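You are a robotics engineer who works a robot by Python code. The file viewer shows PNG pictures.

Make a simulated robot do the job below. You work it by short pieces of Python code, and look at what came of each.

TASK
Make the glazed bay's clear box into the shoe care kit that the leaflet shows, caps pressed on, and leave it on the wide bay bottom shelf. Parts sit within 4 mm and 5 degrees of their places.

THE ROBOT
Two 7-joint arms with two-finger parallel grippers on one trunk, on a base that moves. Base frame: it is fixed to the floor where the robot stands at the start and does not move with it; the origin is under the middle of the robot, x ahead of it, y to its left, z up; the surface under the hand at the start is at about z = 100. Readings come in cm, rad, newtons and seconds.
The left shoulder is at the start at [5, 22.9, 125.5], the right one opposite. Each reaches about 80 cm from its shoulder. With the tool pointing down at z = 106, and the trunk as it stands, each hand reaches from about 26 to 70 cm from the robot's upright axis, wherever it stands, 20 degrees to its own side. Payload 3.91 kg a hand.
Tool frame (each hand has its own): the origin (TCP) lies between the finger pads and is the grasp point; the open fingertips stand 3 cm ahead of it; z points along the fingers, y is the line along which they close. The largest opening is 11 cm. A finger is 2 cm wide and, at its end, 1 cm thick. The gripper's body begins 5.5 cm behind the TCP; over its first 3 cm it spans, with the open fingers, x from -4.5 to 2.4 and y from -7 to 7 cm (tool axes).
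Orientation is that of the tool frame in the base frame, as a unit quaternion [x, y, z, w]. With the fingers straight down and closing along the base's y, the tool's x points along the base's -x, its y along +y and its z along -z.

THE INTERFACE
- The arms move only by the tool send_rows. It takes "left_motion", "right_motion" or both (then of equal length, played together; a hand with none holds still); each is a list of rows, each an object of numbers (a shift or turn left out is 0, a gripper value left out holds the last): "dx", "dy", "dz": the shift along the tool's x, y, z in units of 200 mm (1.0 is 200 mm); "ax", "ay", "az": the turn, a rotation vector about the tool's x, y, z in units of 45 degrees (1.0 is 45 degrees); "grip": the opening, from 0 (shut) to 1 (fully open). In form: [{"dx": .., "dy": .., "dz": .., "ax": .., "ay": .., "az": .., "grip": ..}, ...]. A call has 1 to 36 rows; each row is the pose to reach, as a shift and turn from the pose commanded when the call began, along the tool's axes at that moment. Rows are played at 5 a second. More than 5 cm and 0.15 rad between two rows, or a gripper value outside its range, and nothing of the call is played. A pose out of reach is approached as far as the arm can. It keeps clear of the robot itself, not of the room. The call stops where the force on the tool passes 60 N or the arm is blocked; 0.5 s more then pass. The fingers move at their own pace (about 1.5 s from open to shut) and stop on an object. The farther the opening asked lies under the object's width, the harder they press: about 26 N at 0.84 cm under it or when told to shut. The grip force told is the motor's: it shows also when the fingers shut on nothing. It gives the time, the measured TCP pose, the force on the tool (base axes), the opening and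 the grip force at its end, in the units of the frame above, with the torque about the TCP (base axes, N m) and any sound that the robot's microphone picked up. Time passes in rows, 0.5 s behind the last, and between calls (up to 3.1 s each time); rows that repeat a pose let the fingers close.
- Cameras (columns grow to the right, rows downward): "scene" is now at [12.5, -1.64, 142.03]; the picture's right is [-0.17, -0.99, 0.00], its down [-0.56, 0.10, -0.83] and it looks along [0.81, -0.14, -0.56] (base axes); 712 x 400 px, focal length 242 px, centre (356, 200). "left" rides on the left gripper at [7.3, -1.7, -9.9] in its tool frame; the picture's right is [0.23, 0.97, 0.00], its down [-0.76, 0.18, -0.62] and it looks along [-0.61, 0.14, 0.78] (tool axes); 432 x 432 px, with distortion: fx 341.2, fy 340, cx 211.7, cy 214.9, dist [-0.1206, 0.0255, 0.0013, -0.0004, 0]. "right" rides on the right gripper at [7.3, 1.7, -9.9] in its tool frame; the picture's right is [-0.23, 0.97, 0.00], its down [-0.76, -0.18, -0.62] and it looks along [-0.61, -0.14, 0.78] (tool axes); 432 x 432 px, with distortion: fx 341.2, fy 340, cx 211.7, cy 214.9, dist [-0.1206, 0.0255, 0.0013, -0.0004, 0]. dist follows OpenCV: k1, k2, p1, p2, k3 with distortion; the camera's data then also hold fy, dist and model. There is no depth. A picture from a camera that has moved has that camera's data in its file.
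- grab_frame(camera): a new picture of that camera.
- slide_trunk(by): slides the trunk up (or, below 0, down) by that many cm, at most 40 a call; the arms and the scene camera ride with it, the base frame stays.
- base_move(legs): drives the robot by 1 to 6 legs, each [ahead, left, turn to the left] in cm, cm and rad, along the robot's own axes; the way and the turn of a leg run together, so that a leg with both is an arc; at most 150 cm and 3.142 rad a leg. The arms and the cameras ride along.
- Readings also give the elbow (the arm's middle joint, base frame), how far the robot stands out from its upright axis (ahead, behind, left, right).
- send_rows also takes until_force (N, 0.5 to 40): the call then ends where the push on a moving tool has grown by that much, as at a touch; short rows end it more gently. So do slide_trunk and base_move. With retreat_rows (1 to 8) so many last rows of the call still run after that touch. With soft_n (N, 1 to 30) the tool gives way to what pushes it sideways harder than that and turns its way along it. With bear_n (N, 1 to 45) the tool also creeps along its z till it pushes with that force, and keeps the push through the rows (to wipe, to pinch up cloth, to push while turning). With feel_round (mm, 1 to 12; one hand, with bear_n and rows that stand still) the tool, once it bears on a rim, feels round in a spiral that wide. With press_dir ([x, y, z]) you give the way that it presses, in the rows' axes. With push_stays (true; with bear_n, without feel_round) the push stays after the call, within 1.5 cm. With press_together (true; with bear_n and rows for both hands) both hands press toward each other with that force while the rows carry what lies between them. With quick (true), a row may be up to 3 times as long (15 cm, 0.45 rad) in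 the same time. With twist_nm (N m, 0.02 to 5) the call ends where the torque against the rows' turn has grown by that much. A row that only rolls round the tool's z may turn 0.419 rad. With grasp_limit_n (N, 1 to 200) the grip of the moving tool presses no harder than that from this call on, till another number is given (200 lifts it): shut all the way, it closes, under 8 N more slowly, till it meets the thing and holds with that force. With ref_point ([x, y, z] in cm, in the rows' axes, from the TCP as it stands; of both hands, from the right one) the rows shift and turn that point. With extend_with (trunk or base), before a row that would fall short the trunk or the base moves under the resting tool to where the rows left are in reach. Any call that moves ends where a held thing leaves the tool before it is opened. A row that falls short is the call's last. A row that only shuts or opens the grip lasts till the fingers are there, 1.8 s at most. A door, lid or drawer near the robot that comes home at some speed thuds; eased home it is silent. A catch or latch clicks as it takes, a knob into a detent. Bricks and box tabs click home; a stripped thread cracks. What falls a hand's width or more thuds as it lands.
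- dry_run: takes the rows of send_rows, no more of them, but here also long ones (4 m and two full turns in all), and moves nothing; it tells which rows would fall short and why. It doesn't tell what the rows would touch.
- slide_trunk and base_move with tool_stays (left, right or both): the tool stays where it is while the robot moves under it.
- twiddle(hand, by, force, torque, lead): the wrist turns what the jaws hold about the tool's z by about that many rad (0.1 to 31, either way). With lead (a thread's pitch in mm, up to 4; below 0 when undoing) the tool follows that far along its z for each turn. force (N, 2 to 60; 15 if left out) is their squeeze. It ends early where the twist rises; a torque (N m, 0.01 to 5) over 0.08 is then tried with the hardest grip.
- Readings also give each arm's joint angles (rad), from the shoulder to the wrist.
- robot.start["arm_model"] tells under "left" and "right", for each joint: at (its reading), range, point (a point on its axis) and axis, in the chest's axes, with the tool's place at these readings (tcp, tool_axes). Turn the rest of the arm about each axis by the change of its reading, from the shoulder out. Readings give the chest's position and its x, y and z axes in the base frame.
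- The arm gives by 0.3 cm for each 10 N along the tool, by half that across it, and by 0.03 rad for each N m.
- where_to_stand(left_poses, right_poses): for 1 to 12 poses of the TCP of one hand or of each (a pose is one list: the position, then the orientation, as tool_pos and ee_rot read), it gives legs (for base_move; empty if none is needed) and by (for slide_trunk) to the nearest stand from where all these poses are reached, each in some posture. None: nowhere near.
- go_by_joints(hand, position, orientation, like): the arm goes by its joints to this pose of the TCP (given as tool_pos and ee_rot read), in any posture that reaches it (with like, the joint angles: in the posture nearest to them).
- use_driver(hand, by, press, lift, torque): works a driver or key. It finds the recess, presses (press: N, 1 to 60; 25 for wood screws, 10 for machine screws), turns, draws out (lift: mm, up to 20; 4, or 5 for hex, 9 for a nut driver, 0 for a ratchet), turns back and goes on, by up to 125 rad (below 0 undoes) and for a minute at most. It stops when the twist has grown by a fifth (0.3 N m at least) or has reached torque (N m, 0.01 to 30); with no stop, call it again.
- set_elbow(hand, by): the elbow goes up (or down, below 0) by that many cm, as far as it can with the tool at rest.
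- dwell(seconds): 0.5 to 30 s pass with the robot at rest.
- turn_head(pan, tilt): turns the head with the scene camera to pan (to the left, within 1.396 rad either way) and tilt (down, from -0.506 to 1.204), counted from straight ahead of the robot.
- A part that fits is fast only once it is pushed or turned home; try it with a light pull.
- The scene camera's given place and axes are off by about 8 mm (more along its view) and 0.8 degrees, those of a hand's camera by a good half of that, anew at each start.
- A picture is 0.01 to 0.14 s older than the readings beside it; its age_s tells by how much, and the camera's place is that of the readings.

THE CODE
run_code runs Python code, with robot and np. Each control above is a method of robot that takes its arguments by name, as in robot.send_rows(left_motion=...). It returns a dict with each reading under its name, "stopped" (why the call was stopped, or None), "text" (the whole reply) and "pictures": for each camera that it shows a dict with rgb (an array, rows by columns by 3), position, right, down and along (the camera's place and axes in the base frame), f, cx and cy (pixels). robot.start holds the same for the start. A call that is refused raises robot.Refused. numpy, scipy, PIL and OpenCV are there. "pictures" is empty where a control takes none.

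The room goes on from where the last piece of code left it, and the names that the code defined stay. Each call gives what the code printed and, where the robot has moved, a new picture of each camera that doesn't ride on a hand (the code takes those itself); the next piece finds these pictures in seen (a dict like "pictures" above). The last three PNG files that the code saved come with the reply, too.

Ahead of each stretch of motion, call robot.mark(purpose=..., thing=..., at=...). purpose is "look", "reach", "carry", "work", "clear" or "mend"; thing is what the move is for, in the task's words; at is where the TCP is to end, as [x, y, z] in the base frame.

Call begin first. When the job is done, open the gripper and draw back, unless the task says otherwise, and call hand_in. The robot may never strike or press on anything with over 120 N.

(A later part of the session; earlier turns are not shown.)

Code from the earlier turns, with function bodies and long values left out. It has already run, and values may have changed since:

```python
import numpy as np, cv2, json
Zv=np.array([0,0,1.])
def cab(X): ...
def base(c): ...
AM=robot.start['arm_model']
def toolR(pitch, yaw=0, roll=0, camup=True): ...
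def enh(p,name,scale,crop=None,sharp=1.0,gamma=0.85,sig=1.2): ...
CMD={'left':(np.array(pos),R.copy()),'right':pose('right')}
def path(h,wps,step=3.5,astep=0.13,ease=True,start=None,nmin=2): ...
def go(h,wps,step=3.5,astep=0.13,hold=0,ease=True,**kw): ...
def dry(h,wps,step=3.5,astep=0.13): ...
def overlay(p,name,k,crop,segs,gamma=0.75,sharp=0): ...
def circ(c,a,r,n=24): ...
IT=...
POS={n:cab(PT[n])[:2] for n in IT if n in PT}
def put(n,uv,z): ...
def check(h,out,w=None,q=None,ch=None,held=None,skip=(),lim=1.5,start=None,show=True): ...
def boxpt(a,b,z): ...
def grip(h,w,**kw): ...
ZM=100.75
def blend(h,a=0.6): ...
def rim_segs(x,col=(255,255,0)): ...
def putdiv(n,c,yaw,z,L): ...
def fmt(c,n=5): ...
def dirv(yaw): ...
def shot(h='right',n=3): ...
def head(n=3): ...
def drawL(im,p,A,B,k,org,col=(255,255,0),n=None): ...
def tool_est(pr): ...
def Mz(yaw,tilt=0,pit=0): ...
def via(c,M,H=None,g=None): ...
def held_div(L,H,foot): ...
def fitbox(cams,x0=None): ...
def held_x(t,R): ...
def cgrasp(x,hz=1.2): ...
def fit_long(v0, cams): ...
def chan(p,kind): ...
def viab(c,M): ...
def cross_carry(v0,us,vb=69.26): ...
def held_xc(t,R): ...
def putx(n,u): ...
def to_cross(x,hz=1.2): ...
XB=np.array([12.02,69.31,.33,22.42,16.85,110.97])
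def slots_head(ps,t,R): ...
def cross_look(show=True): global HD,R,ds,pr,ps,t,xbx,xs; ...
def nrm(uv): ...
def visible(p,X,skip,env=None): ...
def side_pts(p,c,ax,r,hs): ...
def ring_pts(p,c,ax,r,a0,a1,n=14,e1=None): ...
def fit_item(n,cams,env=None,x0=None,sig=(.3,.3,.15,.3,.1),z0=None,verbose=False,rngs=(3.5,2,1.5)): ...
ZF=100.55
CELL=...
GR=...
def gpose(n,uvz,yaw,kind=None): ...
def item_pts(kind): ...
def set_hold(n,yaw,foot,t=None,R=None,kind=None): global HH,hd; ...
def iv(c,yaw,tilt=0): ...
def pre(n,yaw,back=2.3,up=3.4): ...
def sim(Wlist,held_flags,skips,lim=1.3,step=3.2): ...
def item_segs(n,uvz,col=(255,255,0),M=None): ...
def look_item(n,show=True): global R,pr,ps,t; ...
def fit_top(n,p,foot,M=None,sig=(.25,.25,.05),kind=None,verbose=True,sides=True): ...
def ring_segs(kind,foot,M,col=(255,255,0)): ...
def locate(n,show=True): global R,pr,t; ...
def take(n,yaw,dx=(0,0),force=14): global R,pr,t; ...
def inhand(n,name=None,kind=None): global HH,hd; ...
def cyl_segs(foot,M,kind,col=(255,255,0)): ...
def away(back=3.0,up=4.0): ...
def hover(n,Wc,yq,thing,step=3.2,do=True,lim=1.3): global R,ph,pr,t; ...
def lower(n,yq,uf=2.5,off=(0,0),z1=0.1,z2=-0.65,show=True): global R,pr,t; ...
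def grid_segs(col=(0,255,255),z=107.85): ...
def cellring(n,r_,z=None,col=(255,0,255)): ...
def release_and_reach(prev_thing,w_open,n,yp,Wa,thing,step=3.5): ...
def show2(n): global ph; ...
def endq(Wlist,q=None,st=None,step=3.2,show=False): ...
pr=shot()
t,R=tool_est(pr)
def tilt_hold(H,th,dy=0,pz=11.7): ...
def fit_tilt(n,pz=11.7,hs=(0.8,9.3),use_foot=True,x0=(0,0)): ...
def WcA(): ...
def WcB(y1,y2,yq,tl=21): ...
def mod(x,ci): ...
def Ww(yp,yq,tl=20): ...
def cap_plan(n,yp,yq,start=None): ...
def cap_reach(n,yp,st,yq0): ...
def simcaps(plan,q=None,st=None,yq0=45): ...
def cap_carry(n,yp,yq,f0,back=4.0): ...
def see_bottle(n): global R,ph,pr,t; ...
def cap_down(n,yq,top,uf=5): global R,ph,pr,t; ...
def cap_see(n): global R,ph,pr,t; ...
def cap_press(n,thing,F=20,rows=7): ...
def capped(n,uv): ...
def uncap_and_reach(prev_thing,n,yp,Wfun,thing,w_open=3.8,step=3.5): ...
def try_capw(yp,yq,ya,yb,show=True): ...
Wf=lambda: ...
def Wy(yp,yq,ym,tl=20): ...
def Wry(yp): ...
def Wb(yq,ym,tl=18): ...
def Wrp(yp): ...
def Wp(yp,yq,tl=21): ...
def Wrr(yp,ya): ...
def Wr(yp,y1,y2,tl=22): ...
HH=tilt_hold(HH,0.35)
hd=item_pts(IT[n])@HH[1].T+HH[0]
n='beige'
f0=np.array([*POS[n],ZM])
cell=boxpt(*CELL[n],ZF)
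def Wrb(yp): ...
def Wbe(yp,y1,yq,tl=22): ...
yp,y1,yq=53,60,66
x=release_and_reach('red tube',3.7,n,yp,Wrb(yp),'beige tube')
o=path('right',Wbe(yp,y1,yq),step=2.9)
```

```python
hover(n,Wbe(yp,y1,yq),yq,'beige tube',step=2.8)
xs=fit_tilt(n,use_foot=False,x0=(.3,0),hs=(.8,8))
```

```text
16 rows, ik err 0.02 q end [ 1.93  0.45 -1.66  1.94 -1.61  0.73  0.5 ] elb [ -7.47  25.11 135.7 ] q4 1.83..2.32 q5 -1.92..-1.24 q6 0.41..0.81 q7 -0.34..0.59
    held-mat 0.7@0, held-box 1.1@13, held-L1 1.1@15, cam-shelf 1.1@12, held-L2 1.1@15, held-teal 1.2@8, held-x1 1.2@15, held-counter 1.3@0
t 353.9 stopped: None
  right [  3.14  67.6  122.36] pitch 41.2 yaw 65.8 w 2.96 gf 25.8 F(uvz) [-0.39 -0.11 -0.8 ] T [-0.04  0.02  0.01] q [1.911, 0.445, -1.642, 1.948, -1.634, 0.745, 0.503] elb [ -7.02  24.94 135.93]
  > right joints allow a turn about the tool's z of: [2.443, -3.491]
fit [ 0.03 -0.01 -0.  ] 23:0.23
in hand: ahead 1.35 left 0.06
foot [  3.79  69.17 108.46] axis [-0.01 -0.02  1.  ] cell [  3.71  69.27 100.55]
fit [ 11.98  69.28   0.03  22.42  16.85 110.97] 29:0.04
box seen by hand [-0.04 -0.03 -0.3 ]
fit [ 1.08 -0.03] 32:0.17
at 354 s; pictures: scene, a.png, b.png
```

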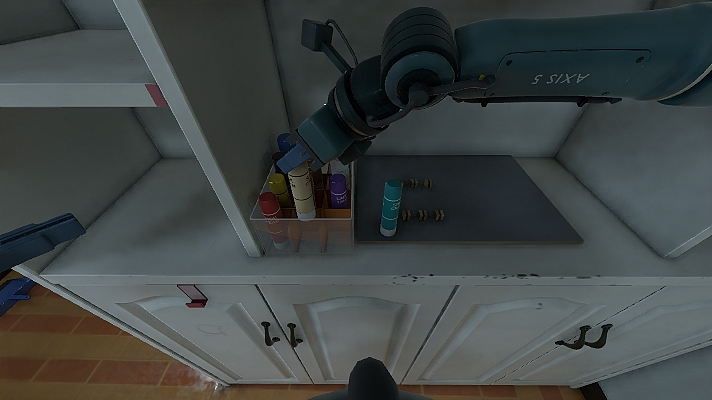

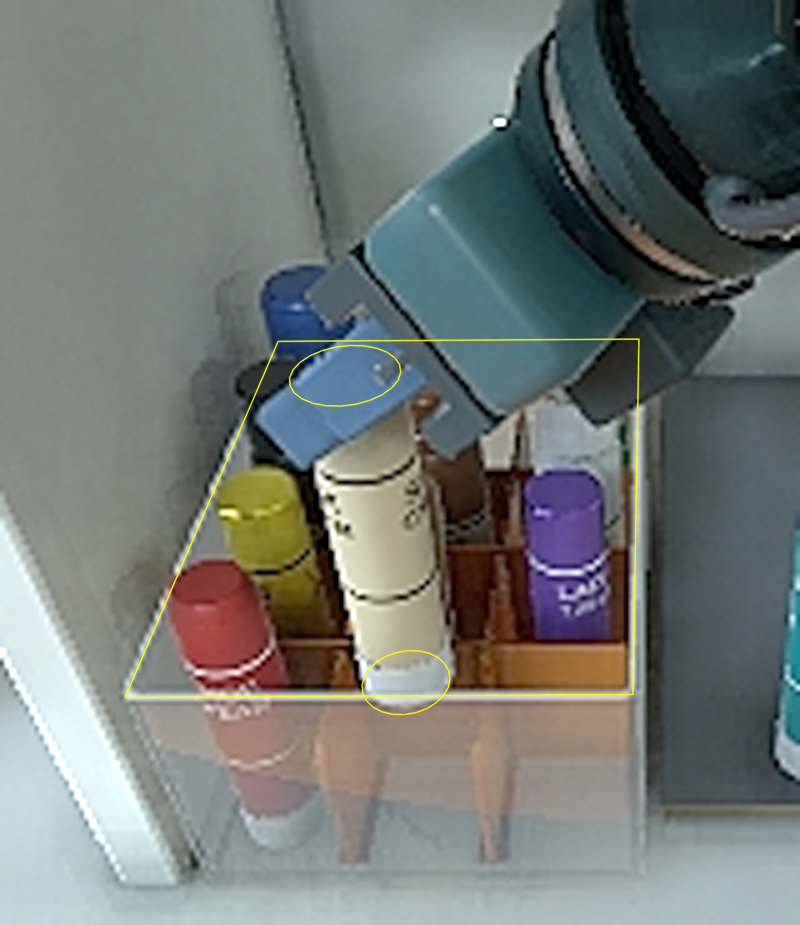

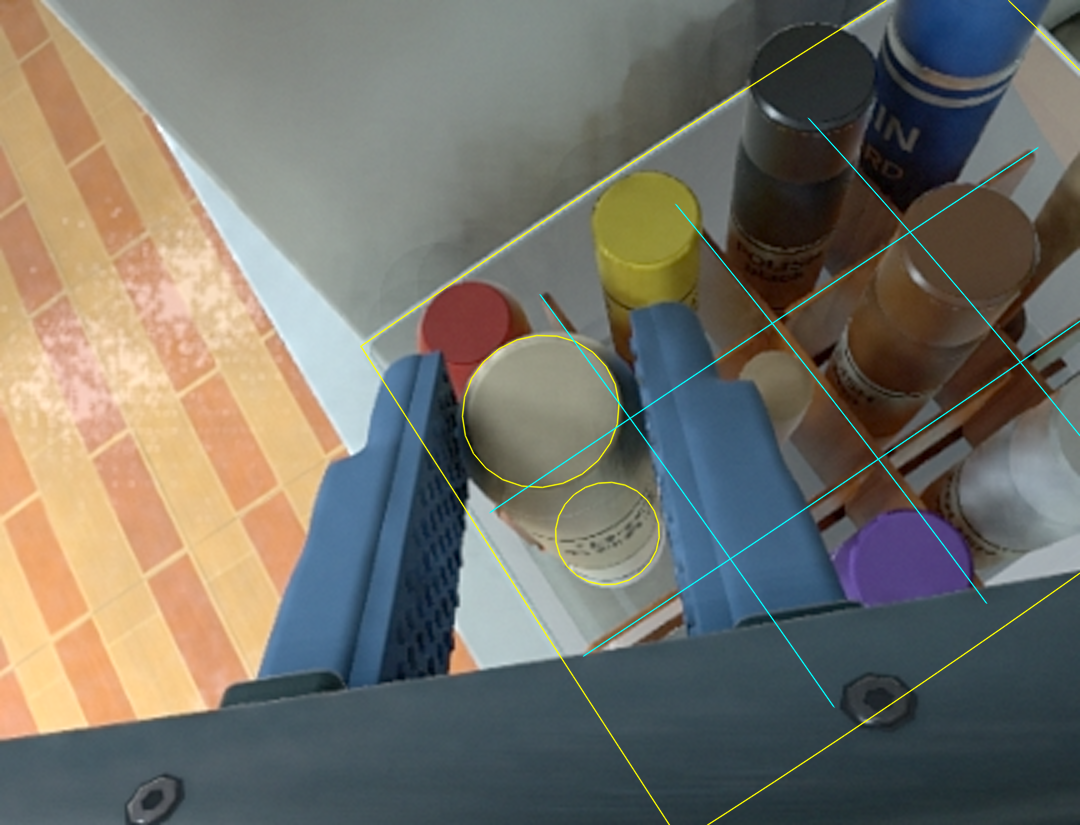

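```python
HH=tilt_hold(HH,0.4,-.04);hd=item_pts(IT[n])@HH[1].T+HH[0]
r=lower(n,yq,off=(0.0,.03))
```

```text
t 358.4 stopped: stopped in row 10 (right hand): the force on the tool changed by as much as was asked; the commanded pose now lies on the row's line, as far along as the tool got
  right [  3.22  67.94 114.07] pitch 41.9 yaw 65.5 w 2.96 gf 26.1 F(uvz) [-0.26 -0.18 -0.1 ] T [-0.02  0.01 -0.01] q [1.78, 0.422, -1.763, 1.983, -1.918, 0.658, 0.654] elb [ -5.72  25.75 131.5 ]
  > right joints allow a turn about the tool's z of: [3.316, -5.061]
  > stopped in row 10 (right hand): the force on the tool changed by as much as was asked; the commanded pose now lies on the row's line, as far along as the tool got
fit [-0.    0.03 -0.  ] 23:0.18
in hand: ahead 1.36 left 0.05
foot [  3.79  69.21 100.19] axis [-0.  0.  1.] cell [  3.71  69.3  100.55]
fit [ 12.04  69.27   0.1   22.42  16.85 110.97] 13:0.03
box seen by hand [ 0.02 -0.04 -0.23]
at 358 s; pictures: scene, a.png, b.png
```

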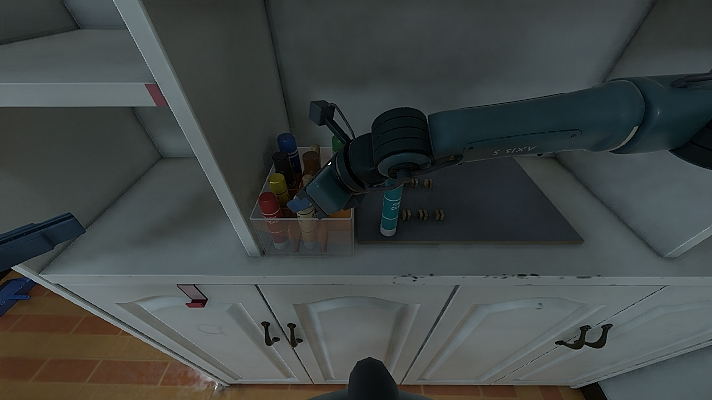

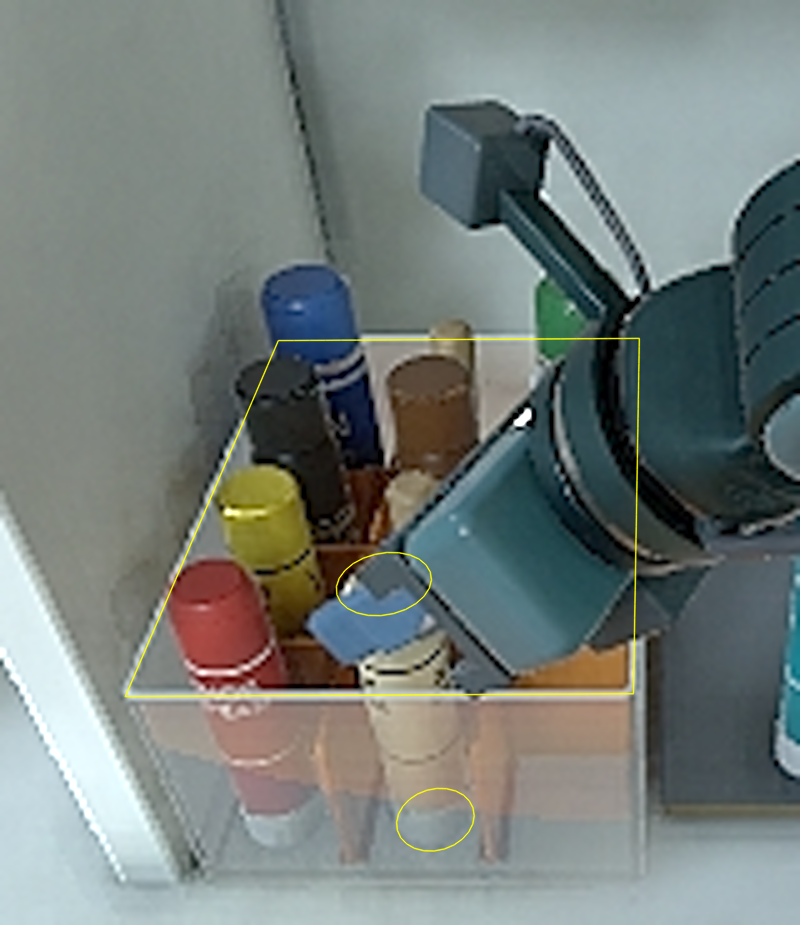

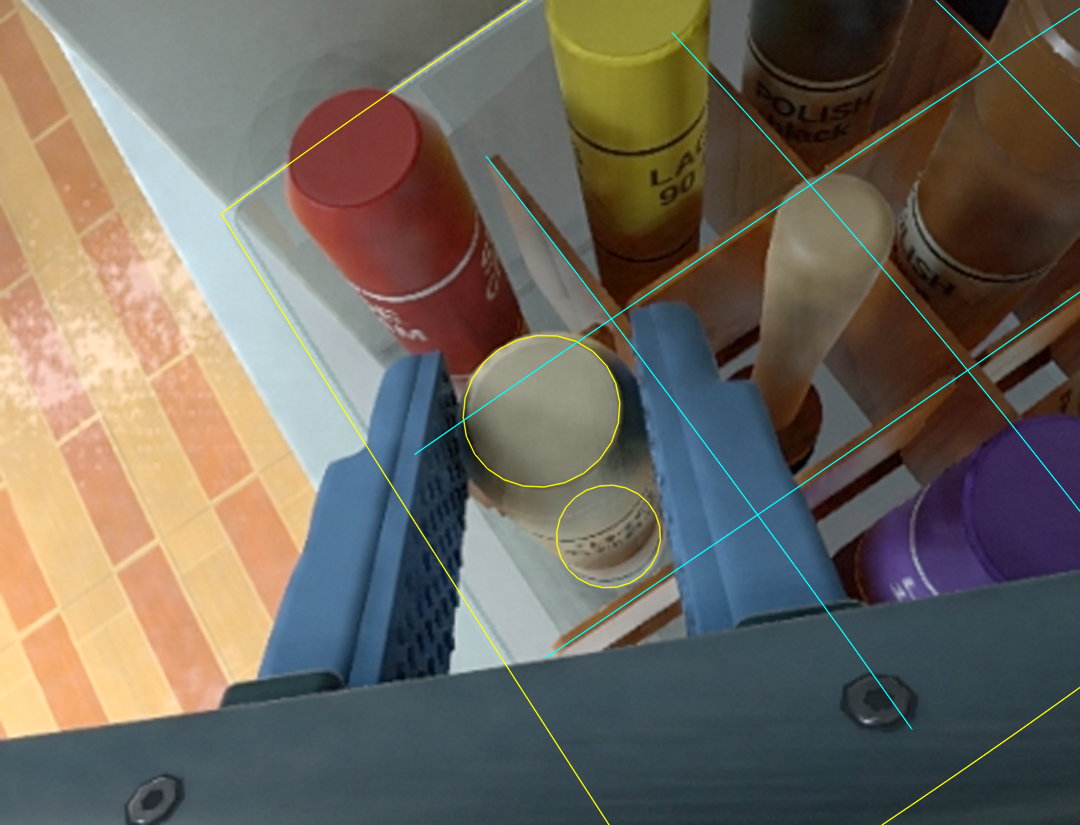

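```python
put('beige',[3.77,69.27],100.3);CMD['right']=(t,R)
n='teal';f0=np.array([*POS[n],ZM]);cell=boxpt(*CELL[n],ZF)
def Wrt(yp): return [away(2.3,3.9),([3.8,58,119.6],toolR(42,(66+yp)/2),4.4),(pre(n,yp)[0]+[-.2,1,1.2],toolR(42,yp)),pre(n,yp)[:2]]
def Wt(yp,yq,tl=22): return [iv(f0+[0,0,2.5],yp),iv([6.3,54.3,108.3],yp,7),iv([5.3,56.8,112.1],(2*yp+yq)/3,tl-1),iv([4.2,60.8,112.7],(yp+yq)/2,tl+1),iv([3.8,64.1,112.1],yq,tl-2),iv([3.75,64.1,109.8],yq,8),iv(cell+[0,0.1,7.8],yq,1)]
for yp,yq in ((55,45),(62,55),(66,66),(70,72)):
    set_hold(n,yp,f0);print('---',yp,yq)
    sim([Wrt(yp),[gpose(n,f0,yp)],Wt(yp,yq),[iv(cell-[0,0,.35],yq)]],[0,0,3.0,3.7],[['beige'],[n],[n,'mat'],[n,'counter','L1','L2','x2','x1',('held','box')]],lim=1.5)
print(AM['right']['range'])
```

```text
--- 55 45
8 rows, ik err 0.01 q end [ 1.89  0.99 -1.76  2.2  -1.63  0.73  0.34] elb [-16.67  11.84 131.48] q4 2.00..2.20 q5 -1.88..-1.62 q6 0.66..0.75 q7 0.34..0.63
    fing-box 1.4@0
3 rows, ik err 0.01 q end [ 1.82  0.91 -1.8   2.15 -1.78  0.66  0.43] elb [-14.37  13.45 130.52] q4 2.15..2.19 q5 -1.78..-1.65 q6 0.66..0.72 q7 0.36..0.43
    
11 rows, ik err 0.02 q end [ 1.92  0.55 -1.6   2.16 -1.95  1.    1.04] elb [ -8.58  22.2  135.15] q4 2.15..2.46 q5 -2.40..-1.66 q6 0.55..1.00 q7 0.39..1.29
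    held-box 0.9@10, held-x1 1.3@10, held-L2 1.3@10, held-counter 1.3@0
4 rows, ik err 0.01 q end [ 1.75  0.53 -1.72  2.19 -2.23  0.96  1.15] elb [ -7.16  22.66 130.68] q4 2.17..2.19 q5 -2.23..-1.98 q6 0.96..0.99 q7 1.06..1.15
    fing-box 0.7@3, fing-purple 1.1@3, fing-beige 1.3@3
--- 62 55
8 rows, ik err 0.01 q end [ 1.85  1.   -1.72  2.13 -1.44  0.73  0.05] elb [-16.66  11.67 130.63] q4 2.00..2.13 q5 -1.88..-1.43 q6 0.66..0.74 q7 0.05..0.63
    fing-box 1.4@0
3 rows, ik err 0.01 q end [ 1.78  0.92 -1.77  2.09 -1.57  0.65  0.12] elb [-14.49  13.22 129.83] q4 2.09..2.12 q5 -1.57..-1.46 q6 0.65..0.72 q7 0.06..0.12
    
11 rows, ik err 0.02 q end [ 1.92  0.61 -1.63  2.12 -1.8   0.84  0.76] elb [ -9.43  20.67 134.95] q4 2.09..2.38 q5 -2.19..-1.43 q6 0.43..0.84 q7 0.09..0.99
    held-box 1.0@10, held-x1 1.3@10, held-counter 1.3@0, held-L2 1.3@10
4 rows, ik err 0.01 q end [ 1.76  0.59 -1.74  2.15 -2.08  0.79  0.88] elb [ -8.05  21.07 130.72] q4 2.13..2.15 q5 -2.08..-1.83 q6 0.79..0.84 q7 0.77..0.88
    fing-box 0.7@3, fing-purple 0.9@3
--- 66 66
8 rows, ik err 0.01 q end [ 1.81  1.   -1.68  2.09 -1.34  0.75 -0.1 ] elb [-16.49  11.7  130.09] q4 2.00..2.09 q5 -1.88..-1.33 q6 0.66..0.76 q7 -0.10..0.63
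    fing-box 1.4@0
3 rows, ik err 0.01 q end [ 1.75  0.92 -1.74  2.06 -1.45  0.66 -0.05] elb [-14.42  13.19 129.3 ] q4 2.06..2.08 q5 -1.45..-1.35 q6 0.66..0.74 q7 -0.10..-0.05
    
11 rows, ik err 0.02 q end [ 1.95  0.64 -1.69  2.05 -1.53  0.71  0.36] elb [-10.13  19.81 135.29] q4 2.05..2.27 q5 -1.77..-1.28 q6 0.38..0.71 q7 -0.14..0.48
    held-box 0.9@10, cam-shelf 1.2@8, held-x1 1.3@10, held-counter 1.3@0, held-L2 1.3@10
4 rows, ik err 0.01 q end [ 1.82  0.62 -1.81  2.08 -1.8   0.61  0.49] elb [ -8.77  20.3  131.91] q4 2.06..2.08 q5 -1.80..-1.55 q6 0.61..0.70 q7 0.38..0.49
    fing-box 0.5@3, fing-purple 0.8@3
--- 70 72
8 rows, ik err 0.01 q end [ 1.78  0.99 -1.65  2.04 -1.24  0.78 -0.25] elb [-16.2   11.82 129.54] q4 2.00..2.07 q5 -1.88..-1.24 q6 0.66..0.79 q7 -0.25..0.63
    fing-box 1.4@0
3 rows, ik err 0.02 q end [ 1.72  0.92 -1.7   2.02 -1.34  0.69 -0.2 ] elb [-14.27  13.25 128.72] q4 2.02..2.04 q5 -1.34..-1.26 q6 0.69..0.77 q7 -0.24..-0.20
    
11 rows, ik err 0.01 q end [ 1.94  0.64 -1.7   2.   -1.35  0.69  0.12] elb [-10.17  19.66 135.13] q4 2.00..2.20 q5 -1.40..-1.07 q6 0.40..0.74 q7 -0.40..0.12
    held-box 0.9@10, cam-shelf 1.2@7, held-x1 1.3@10, held-counter 1.3@0, held-L2 1.3@10
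4 rows, ik err 0.01 q end [ 1.84  0.62 -1.84  2.03 -1.58  0.55  0.21] elb [ -8.92  20.19 132.28] q4 2.01..2.03 q5 -1.58..-1.37 q6 0.55..0.67 q7 0.13..0.21
    fing-box 0.5@3, fing-purple 0.9@3
[[-1.15192, 2.96706], [-0.40143, 2.56563], [-2.56563, 2.56563], [0.03491, 2.51327], [-2.86234, 2.86234], [-2.00713, 2.00713], [-3.00197, 3.00197]]
at 358 s; pictures: none, as the robot has not moved
```

```python
yp,yq=65,58
x=release_and_reach('beige tube',3.7,n,yp,Wrt(yp),'teal tube')
```

```text
t 361.0 stopped: None
  right [  4.93  50.2  117.99] pitch 41.8 yaw 65.0 w 4.39 gf 0.0 F(uvz) [ 0.12 -0.07 -0.4 ] T [-0.03  0.01  0.  ] q [1.805, 1.0, -1.684, 2.105, -1.379, 0.738, -0.052] elb [-16.55  11.57 130.51]
  > right joints allow a turn about the tool's z of: [3.665, -2.967]
fit [-0.03  0.07 -0.05] 40:0.38
at 361 s; pictures: scene, a.png, b.png
```

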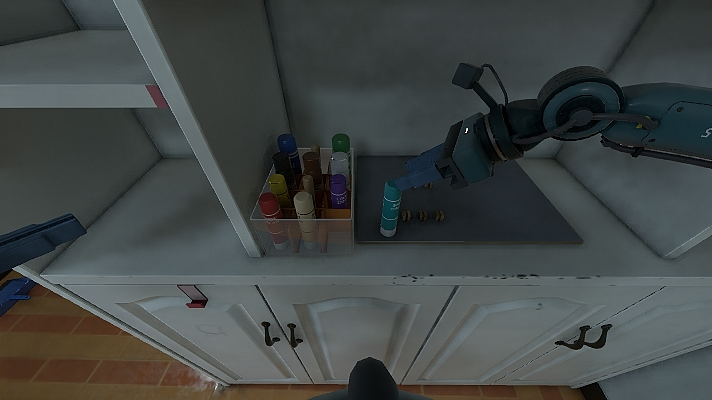

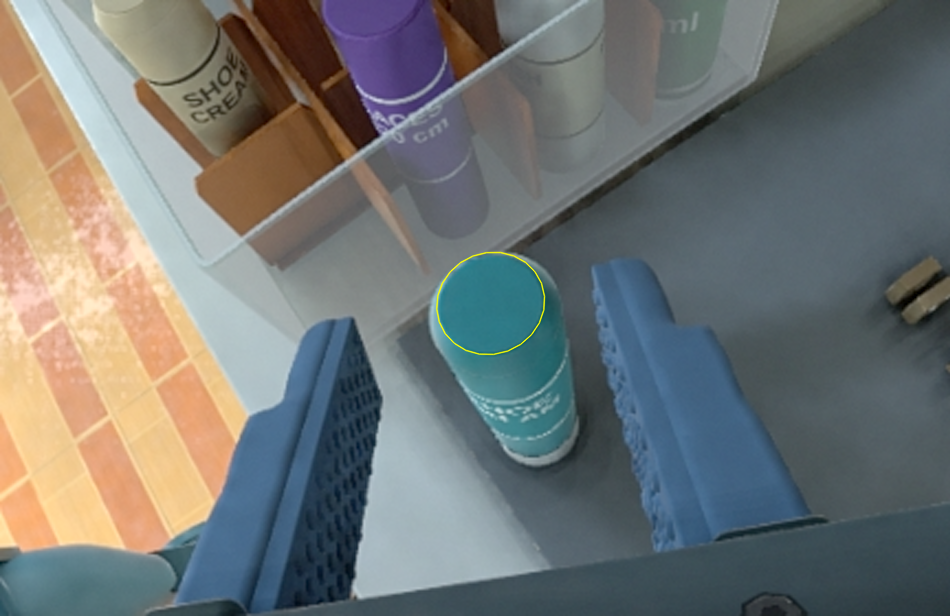

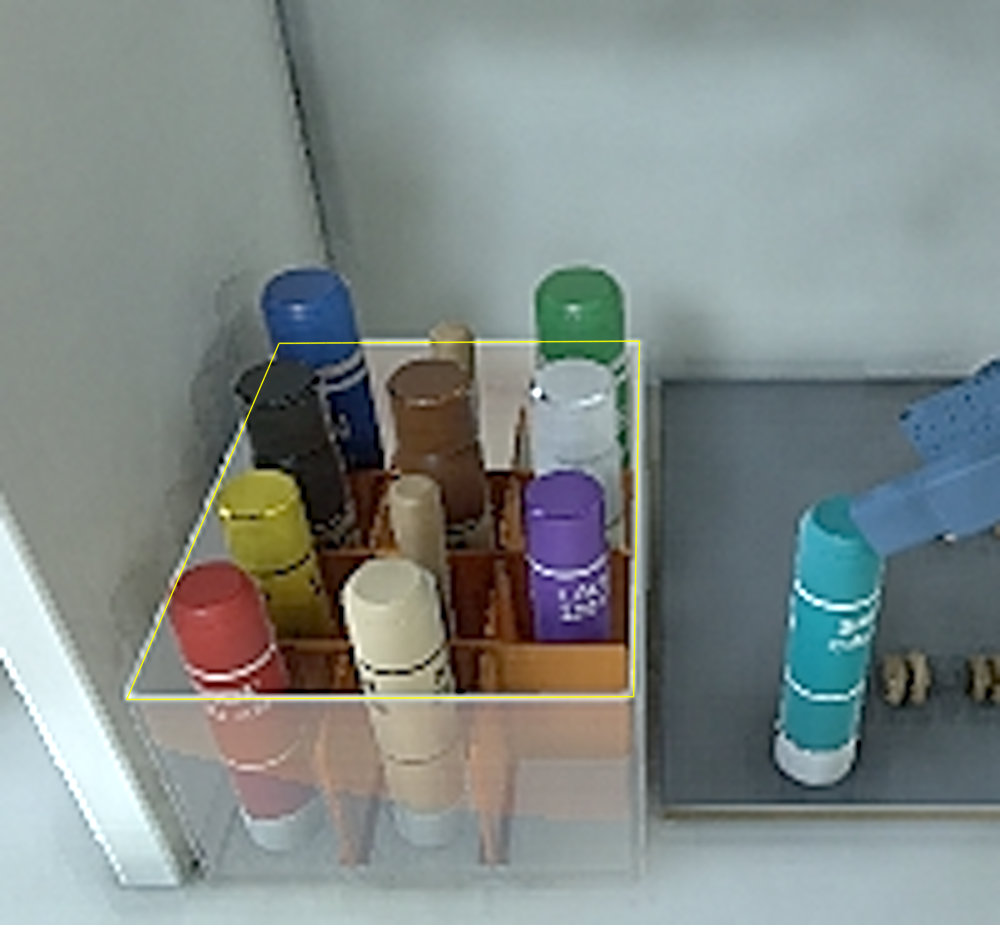

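```python
take(n,yp,x[:2]*.8,force=26)
print(cab(t))
overlay(pr,'a.png',4,(120,100,340,290),cyl_segs(t+R@HH[0],R@HH[1],IT[n])[:24]+ring_segs(IT[n],t+R@HH[0],R@HH[1]))
o=path('right',Wt(yp,yq),step=2.7);q=check('right',o,held=hd,lim=1.6)
```

```text
t 362.9 stopped: None
  right [  6.01  52.26 114.83] pitch 42.3 yaw 64.7 w 2.95 gf 25.9 F(uvz) [0.2  0.78 0.6 ] T [0.01 0.   0.01] q [1.744, 0.916, -1.726, 2.07, -1.499, 0.674, 0.016] elb [-13.98  13.34 129.48]
  > right joints allow a turn about the tool's z of: [3.84, -2.967]
fit [0.   0.08 0.02] 20:0.35
in hand: ahead 1.40 left 0.09
[  6.01  52.29 114.79]
12 rows, ik err 0.02 q end [ 1.9   0.62 -1.62  2.1  -1.74  0.82  0.66] elb [ -9.41  20.32 134.74] q4 2.06..2.35 q5 -2.10..-1.36 q6 0.42..0.82 q7 -0.04..0.86
    held-mat 0.6@0, held-box 1.0@11, held-counter 1.1@0, held-x1 1.3@11, cam-shelf 1.3@9, held-L2 1.3@11
at 363 s; pictures: scene, b.png, a.png
```

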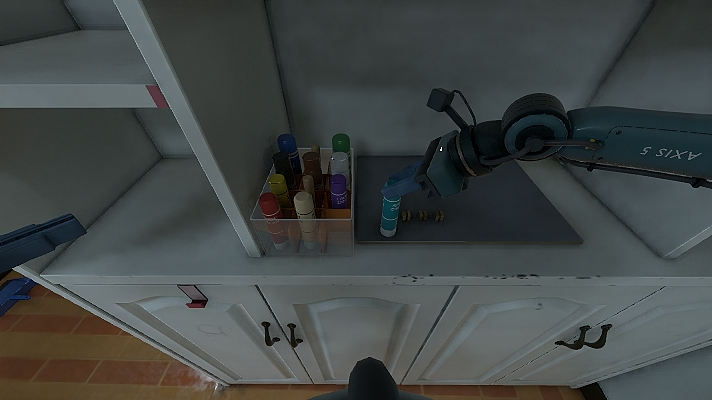

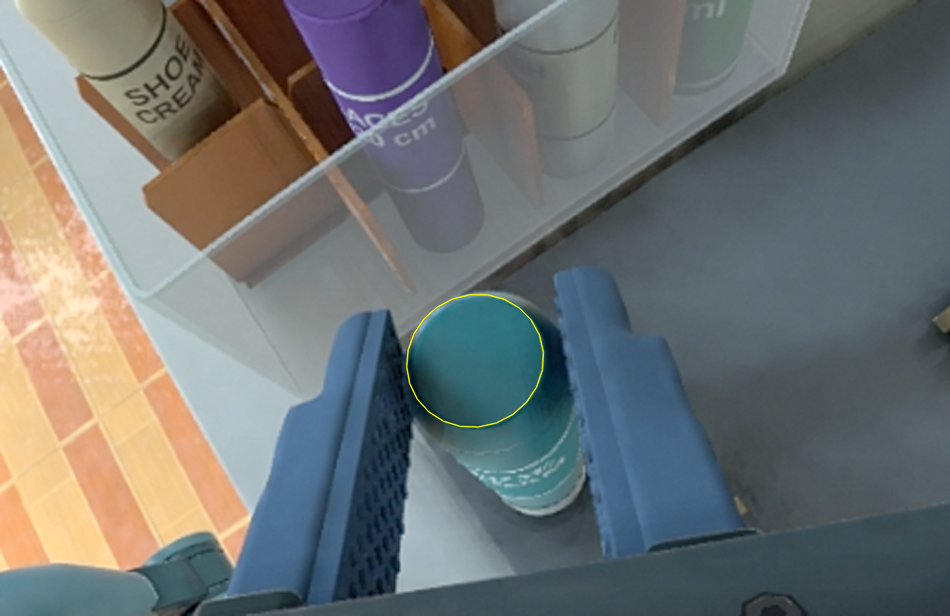

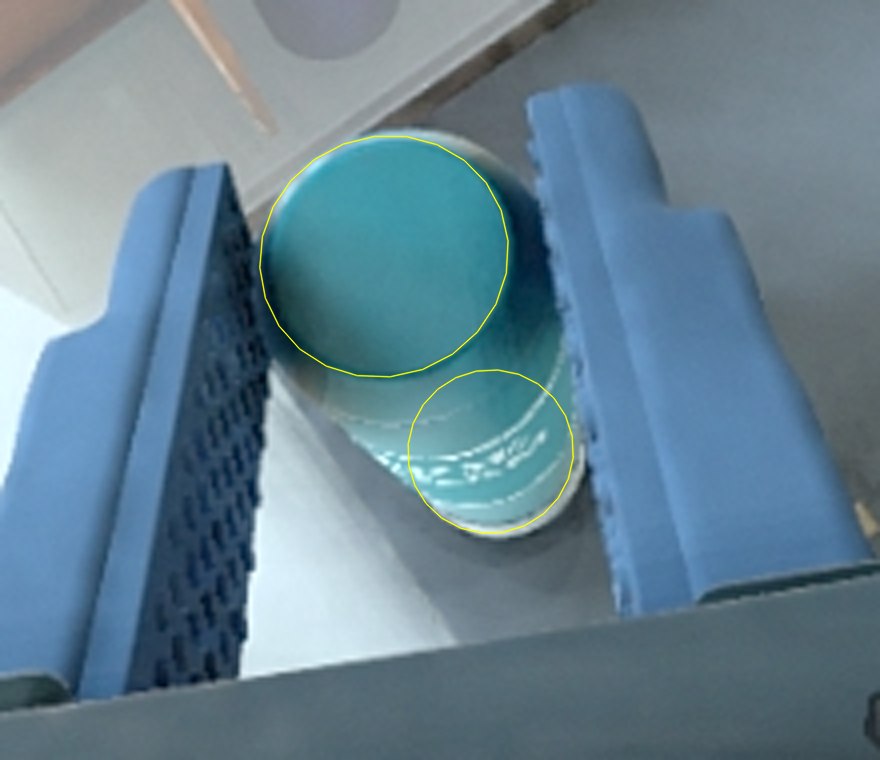

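```python
rr=dry('right',Wt(yp,yq),step=2.7)
hover(n,Wt(yp,yq),yq,'teal tube',step=2.7)
xs=fit_tilt(n,use_foot=False,x0=(.3,0),hs=(.8,8))
tc,Rt=pr['tool'];f_=tc+Rt@HH[0];M=Rt@HH[1]
overlay(pr,'c.png',6,(170,120,300,250),[(a,b_,(255,255,0)) for z_,r_ in((0.1,1.6),(13.1,1.22)) for a,b_ in circ(f_+z_*M[:,2],M[:,2],r_)])
```

```text
12 rows; every row is in reach
12 rows, ik err 0.02 q end [ 1.9   0.62 -1.62  2.1  -1.74  0.82  0.66] elb [ -9.41  20.32 134.74] q4 2.06..2.35 q5 -2.10..-1.36 q6 0.42..0.82 q7 -0.04..0.86
    held-mat 0.6@0, held-box 1.0@11, held-counter 1.1@0, held-x1 1.3@11
t 365.8 stopped: None
  right [  3.05  62.13 122.33] pitch 41.6 yaw 58.2 w 2.95 gf 26.0 F(uvz) [ 0.56 -0.88 -0.7 ] T [-0.01 -0.    0.02] q [1.908, 0.611, -1.63, 2.094, -1.735, 0.817, 0.651] elb [ -9.09  20.41 134.91]
  > right joints allow a turn about the tool's z of: [2.443, -3.665]
fit [-0.02  0.01  0.02] 22:0.38
in hand: ahead 1.38 left 0.10
foot [  3.77  63.55 108.3 ] axis [-0.01 -0.01  1.  ] cell [  3.74  63.45 100.55]
fit [ 11.98  69.31   0.18  22.42  16.78 110.97] 44:0.12
box seen by hand [-0.04 -0.   -0.15]
fit [ 1.59 -0.05] 32:0.29
at 366 s; pictures: scene, a.png, b.png, c.png
```

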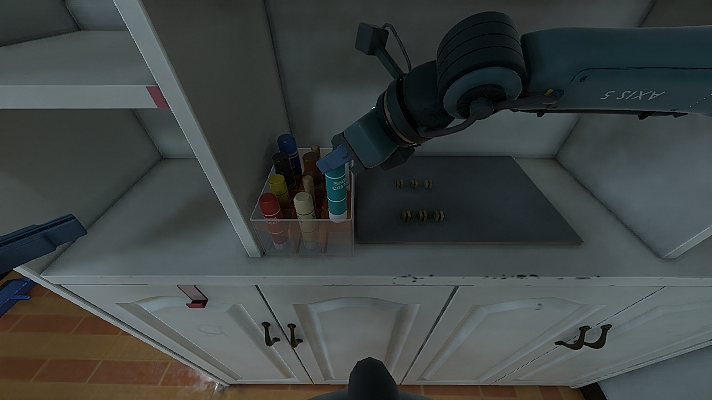

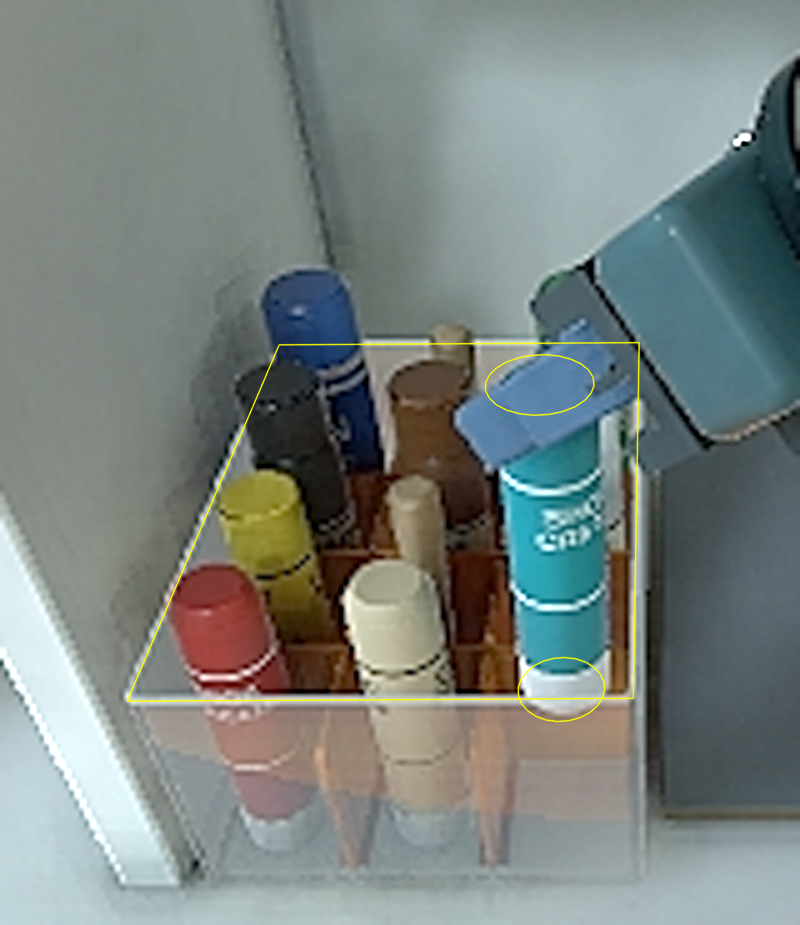

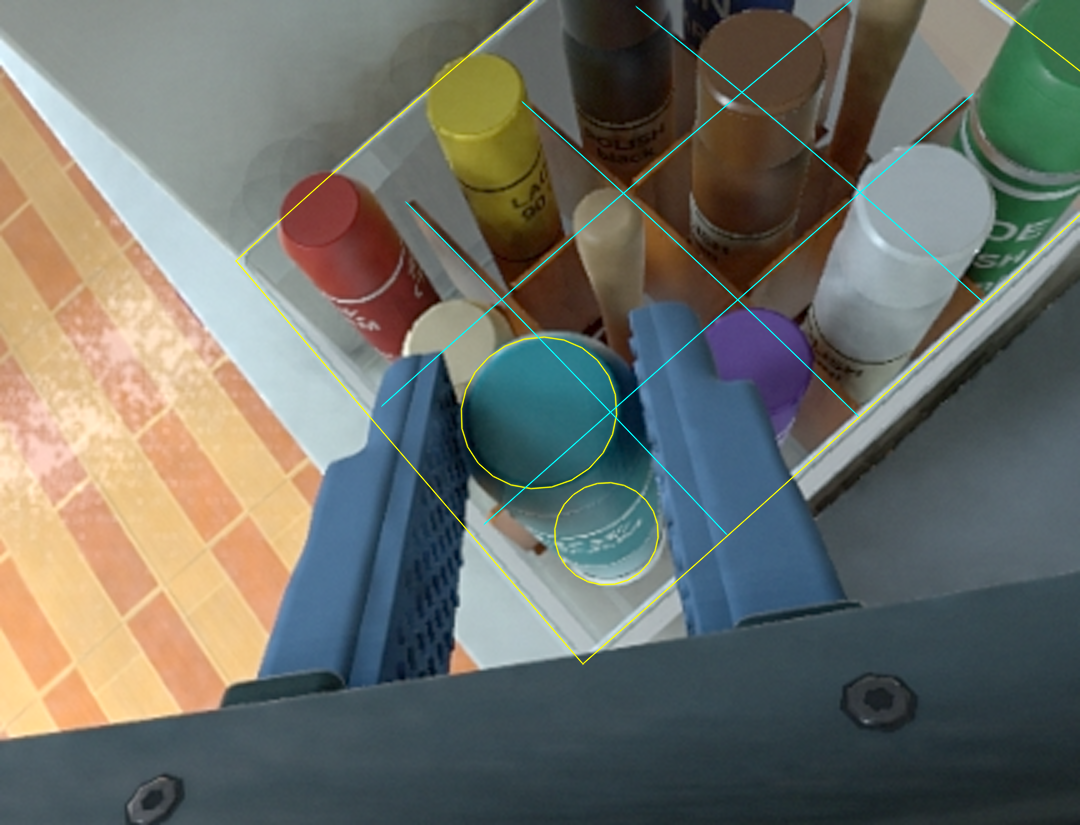

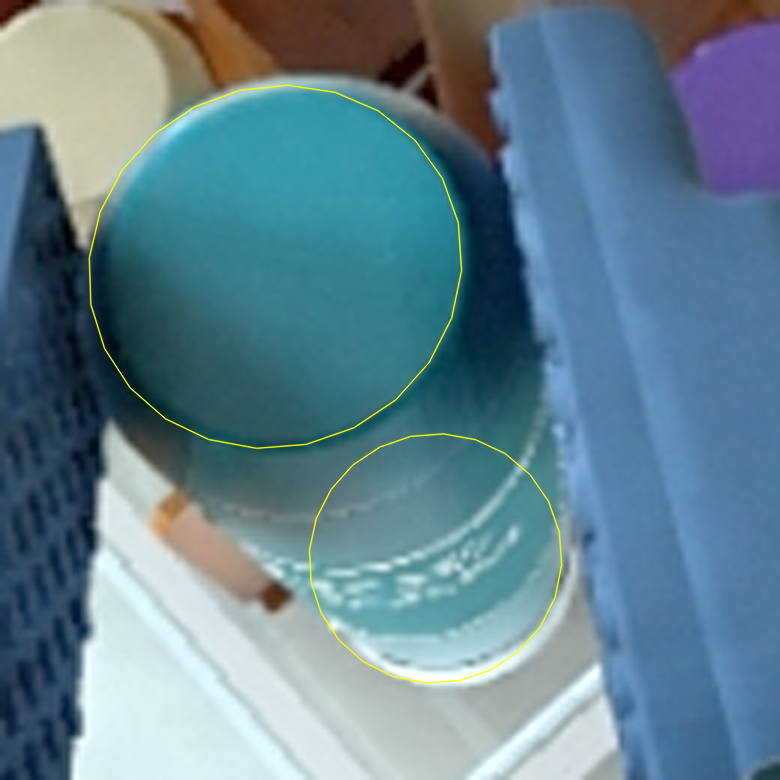

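```python
HH=tilt_hold(HH,0.3,-.12);hd=item_pts(IT[n])@HH[1].T+HH[0]
r=lower(n,yq,off=(0.0,.03))
```

```text
t 370.3 stopped: stopped in row 10 (right hand): the force on the tool changed by as much as was asked; the commanded pose now lies on the row's line, as far along as the tool got
  right [  2.99  62.35 114.27] pitch 42.0 yaw 57.9 w 2.95 gf 26.2 F(uvz) [ 0.47 -0.18  1.6 ] T [-0.04 -0.01  0.02] q [1.761, 0.599, -1.73, 2.138, -2.025, 0.754, 0.78] elb [ -8.03  20.91 130.61]
  > right joints allow a turn about the tool's z of: [3.316, -5.061]
  > stopped in row 10 (right hand): the force on the tool changed by as much as was asked; the commanded pose now lies on the row's line, as far along as the tool got
fit [-0.02  0.11  0.01] 22:0.22
in hand: ahead 1.38 left 0.09
foot [  3.63  63.6  100.26] axis [-0. -0.  1.] cell [  3.74  63.48 100.55]
fit [ 12.05  69.42   0.11  22.42  16.85 110.97] 29:0.07
box seen by hand [ 0.03  0.11 -0.22]
at 370 s; pictures: scene, a.png, b.png
```

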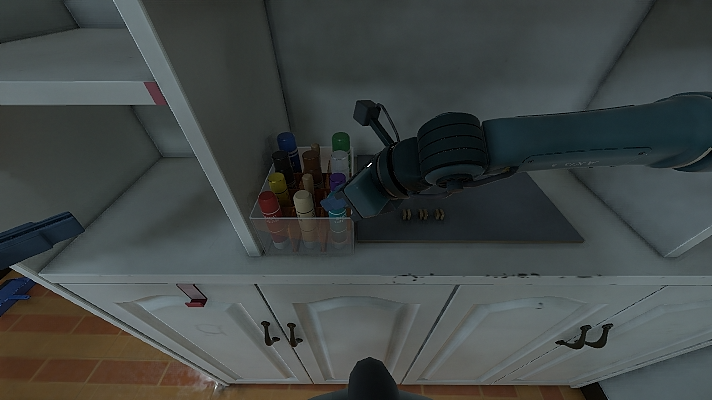

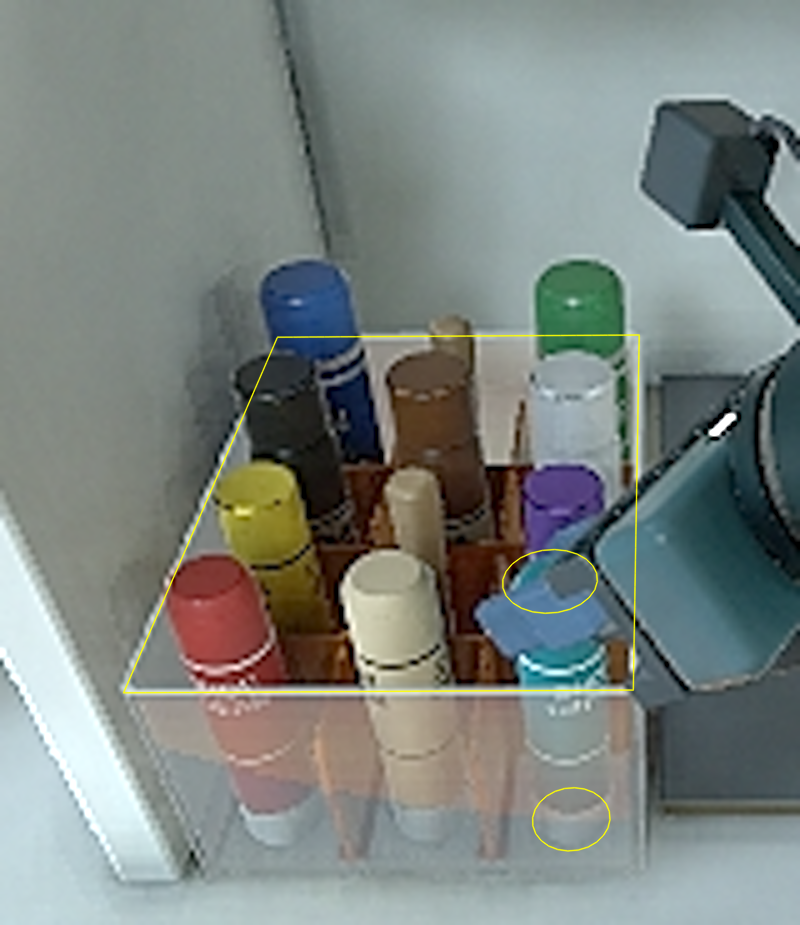

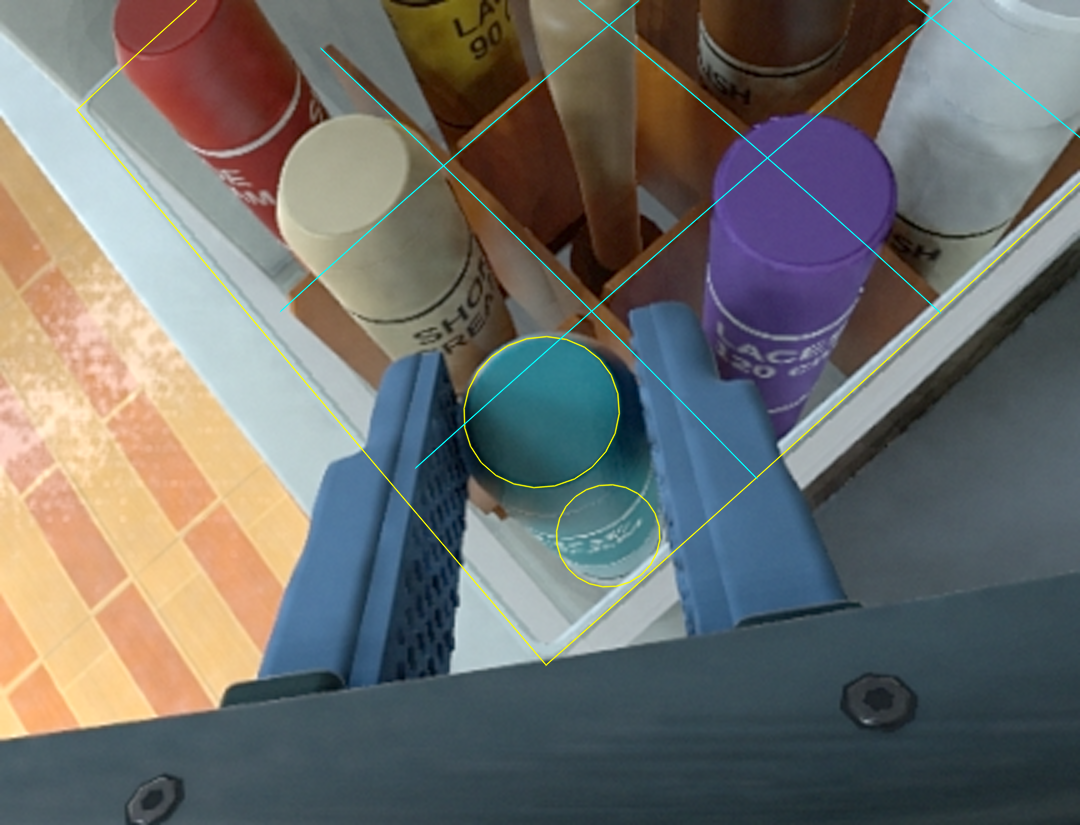

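```python
put('teal',[3.68,63.46],100.3);CMD['right']=(t,R)
Wa=[away(2.3,3.9),([1.5,58.5,121.3],toolR(42,52),11.0)]
o=path('right',Wa,step=2.8);q=check('right',o,w=3.7,lim=1.5)
Wz=[([-3.5,50,122],toolR(42,60)),([-7,42,122],toolR(42,62))]
o2=path('right',Wz,start=o[-1][:2]);check('right',o2,q=q,start=o[-1][:2],w=11,lim=3)
```

```text
4 rows, ik err 0.01 q end [ 1.93  0.72 -1.65  2.23 -1.82  0.87  0.8 ] elb [-11.44  17.59 134.42] q4 2.15..2.23 q5 -1.99..-1.82 q6 0.76..0.87 q7 0.71..0.80
    fing-teal 0.1@0, fing-box 1.3@0, fing-purple 1.4@0
7 rows, ik err 0.02 q end [ 1.96  1.5  -1.56  2.48 -1.17  0.96 -0.08] elb [-30.63   5.81 127.42] q4 2.25..2.48 q5 -1.80..-1.17 q6 0.84..0.96 q7 -0.08..0.77
at 370 s; pictures: none, as the robot has not moved
```

```python
robot.mark(purpose="clear",thing="teal tube",at=list(map(float,base(Wa[-1][0]))))
r=grip('right',3.7,quiet=True)
r=go('right',Wa,step=2.8,grasp_limit_n=200);blend('right',.5)
pr=shot(n=6);ph=head(8)
xb=fitbox([pr]);print(xb-XB);xh=fitbox([ph]);print(xh-XB)
TOP={'can':(15.05,1.58),'tube':(13.1,1.22),'lace':(12.57,1.46),'polish':(13.75,1.6),'brush':(12.3,.94)}
S=[]
for k in CELL:
    if k.startswith('cap'): continue
    z_,r_=TOP[IT[k]];S+=[(a,b_,(255,255,0)) for a,b_ in circ(base(boxpt(*CELL[k],100.3+z_)),Zv,r_)]
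overlay(pr,'a.png',3,(0,0,432,300),S+rim_segs(XB))
overlay(ph,'b.png',7,(240,120,365,262),S+rim_segs(XB))
enh(pr,'c.png',3,(0,0,432,300),0,.75)
```

```text
t 372.1 stopped: None
  right [  1.37  58.32 121.34] pitch 41.9 yaw 51.7 w 9.62 gf 0.3 F(uvz) [-0.15  0.89  0.  ] T [0.03 0.01 0.01] q [1.936, 0.728, -1.639, 2.239, -1.819, 0.881, 0.815] elb [-11.82  17.62 134.36]
  > right joints allow a turn about the tool's z of: [2.269, -5.236]
fit [ 12.03  69.3    0.13  22.42  16.84 110.97] 58:0.10
[ 0.01 -0.01 -0.2  -0.   -0.01 -0.  ]
fit [ 12.02  69.34   0.3   22.42  16.85 110.97] 81:0.13
[ 0.    0.03 -0.03  0.    0.    0.  ]
at 372 s; pictures: scene, a.png, b.png, c.png
```

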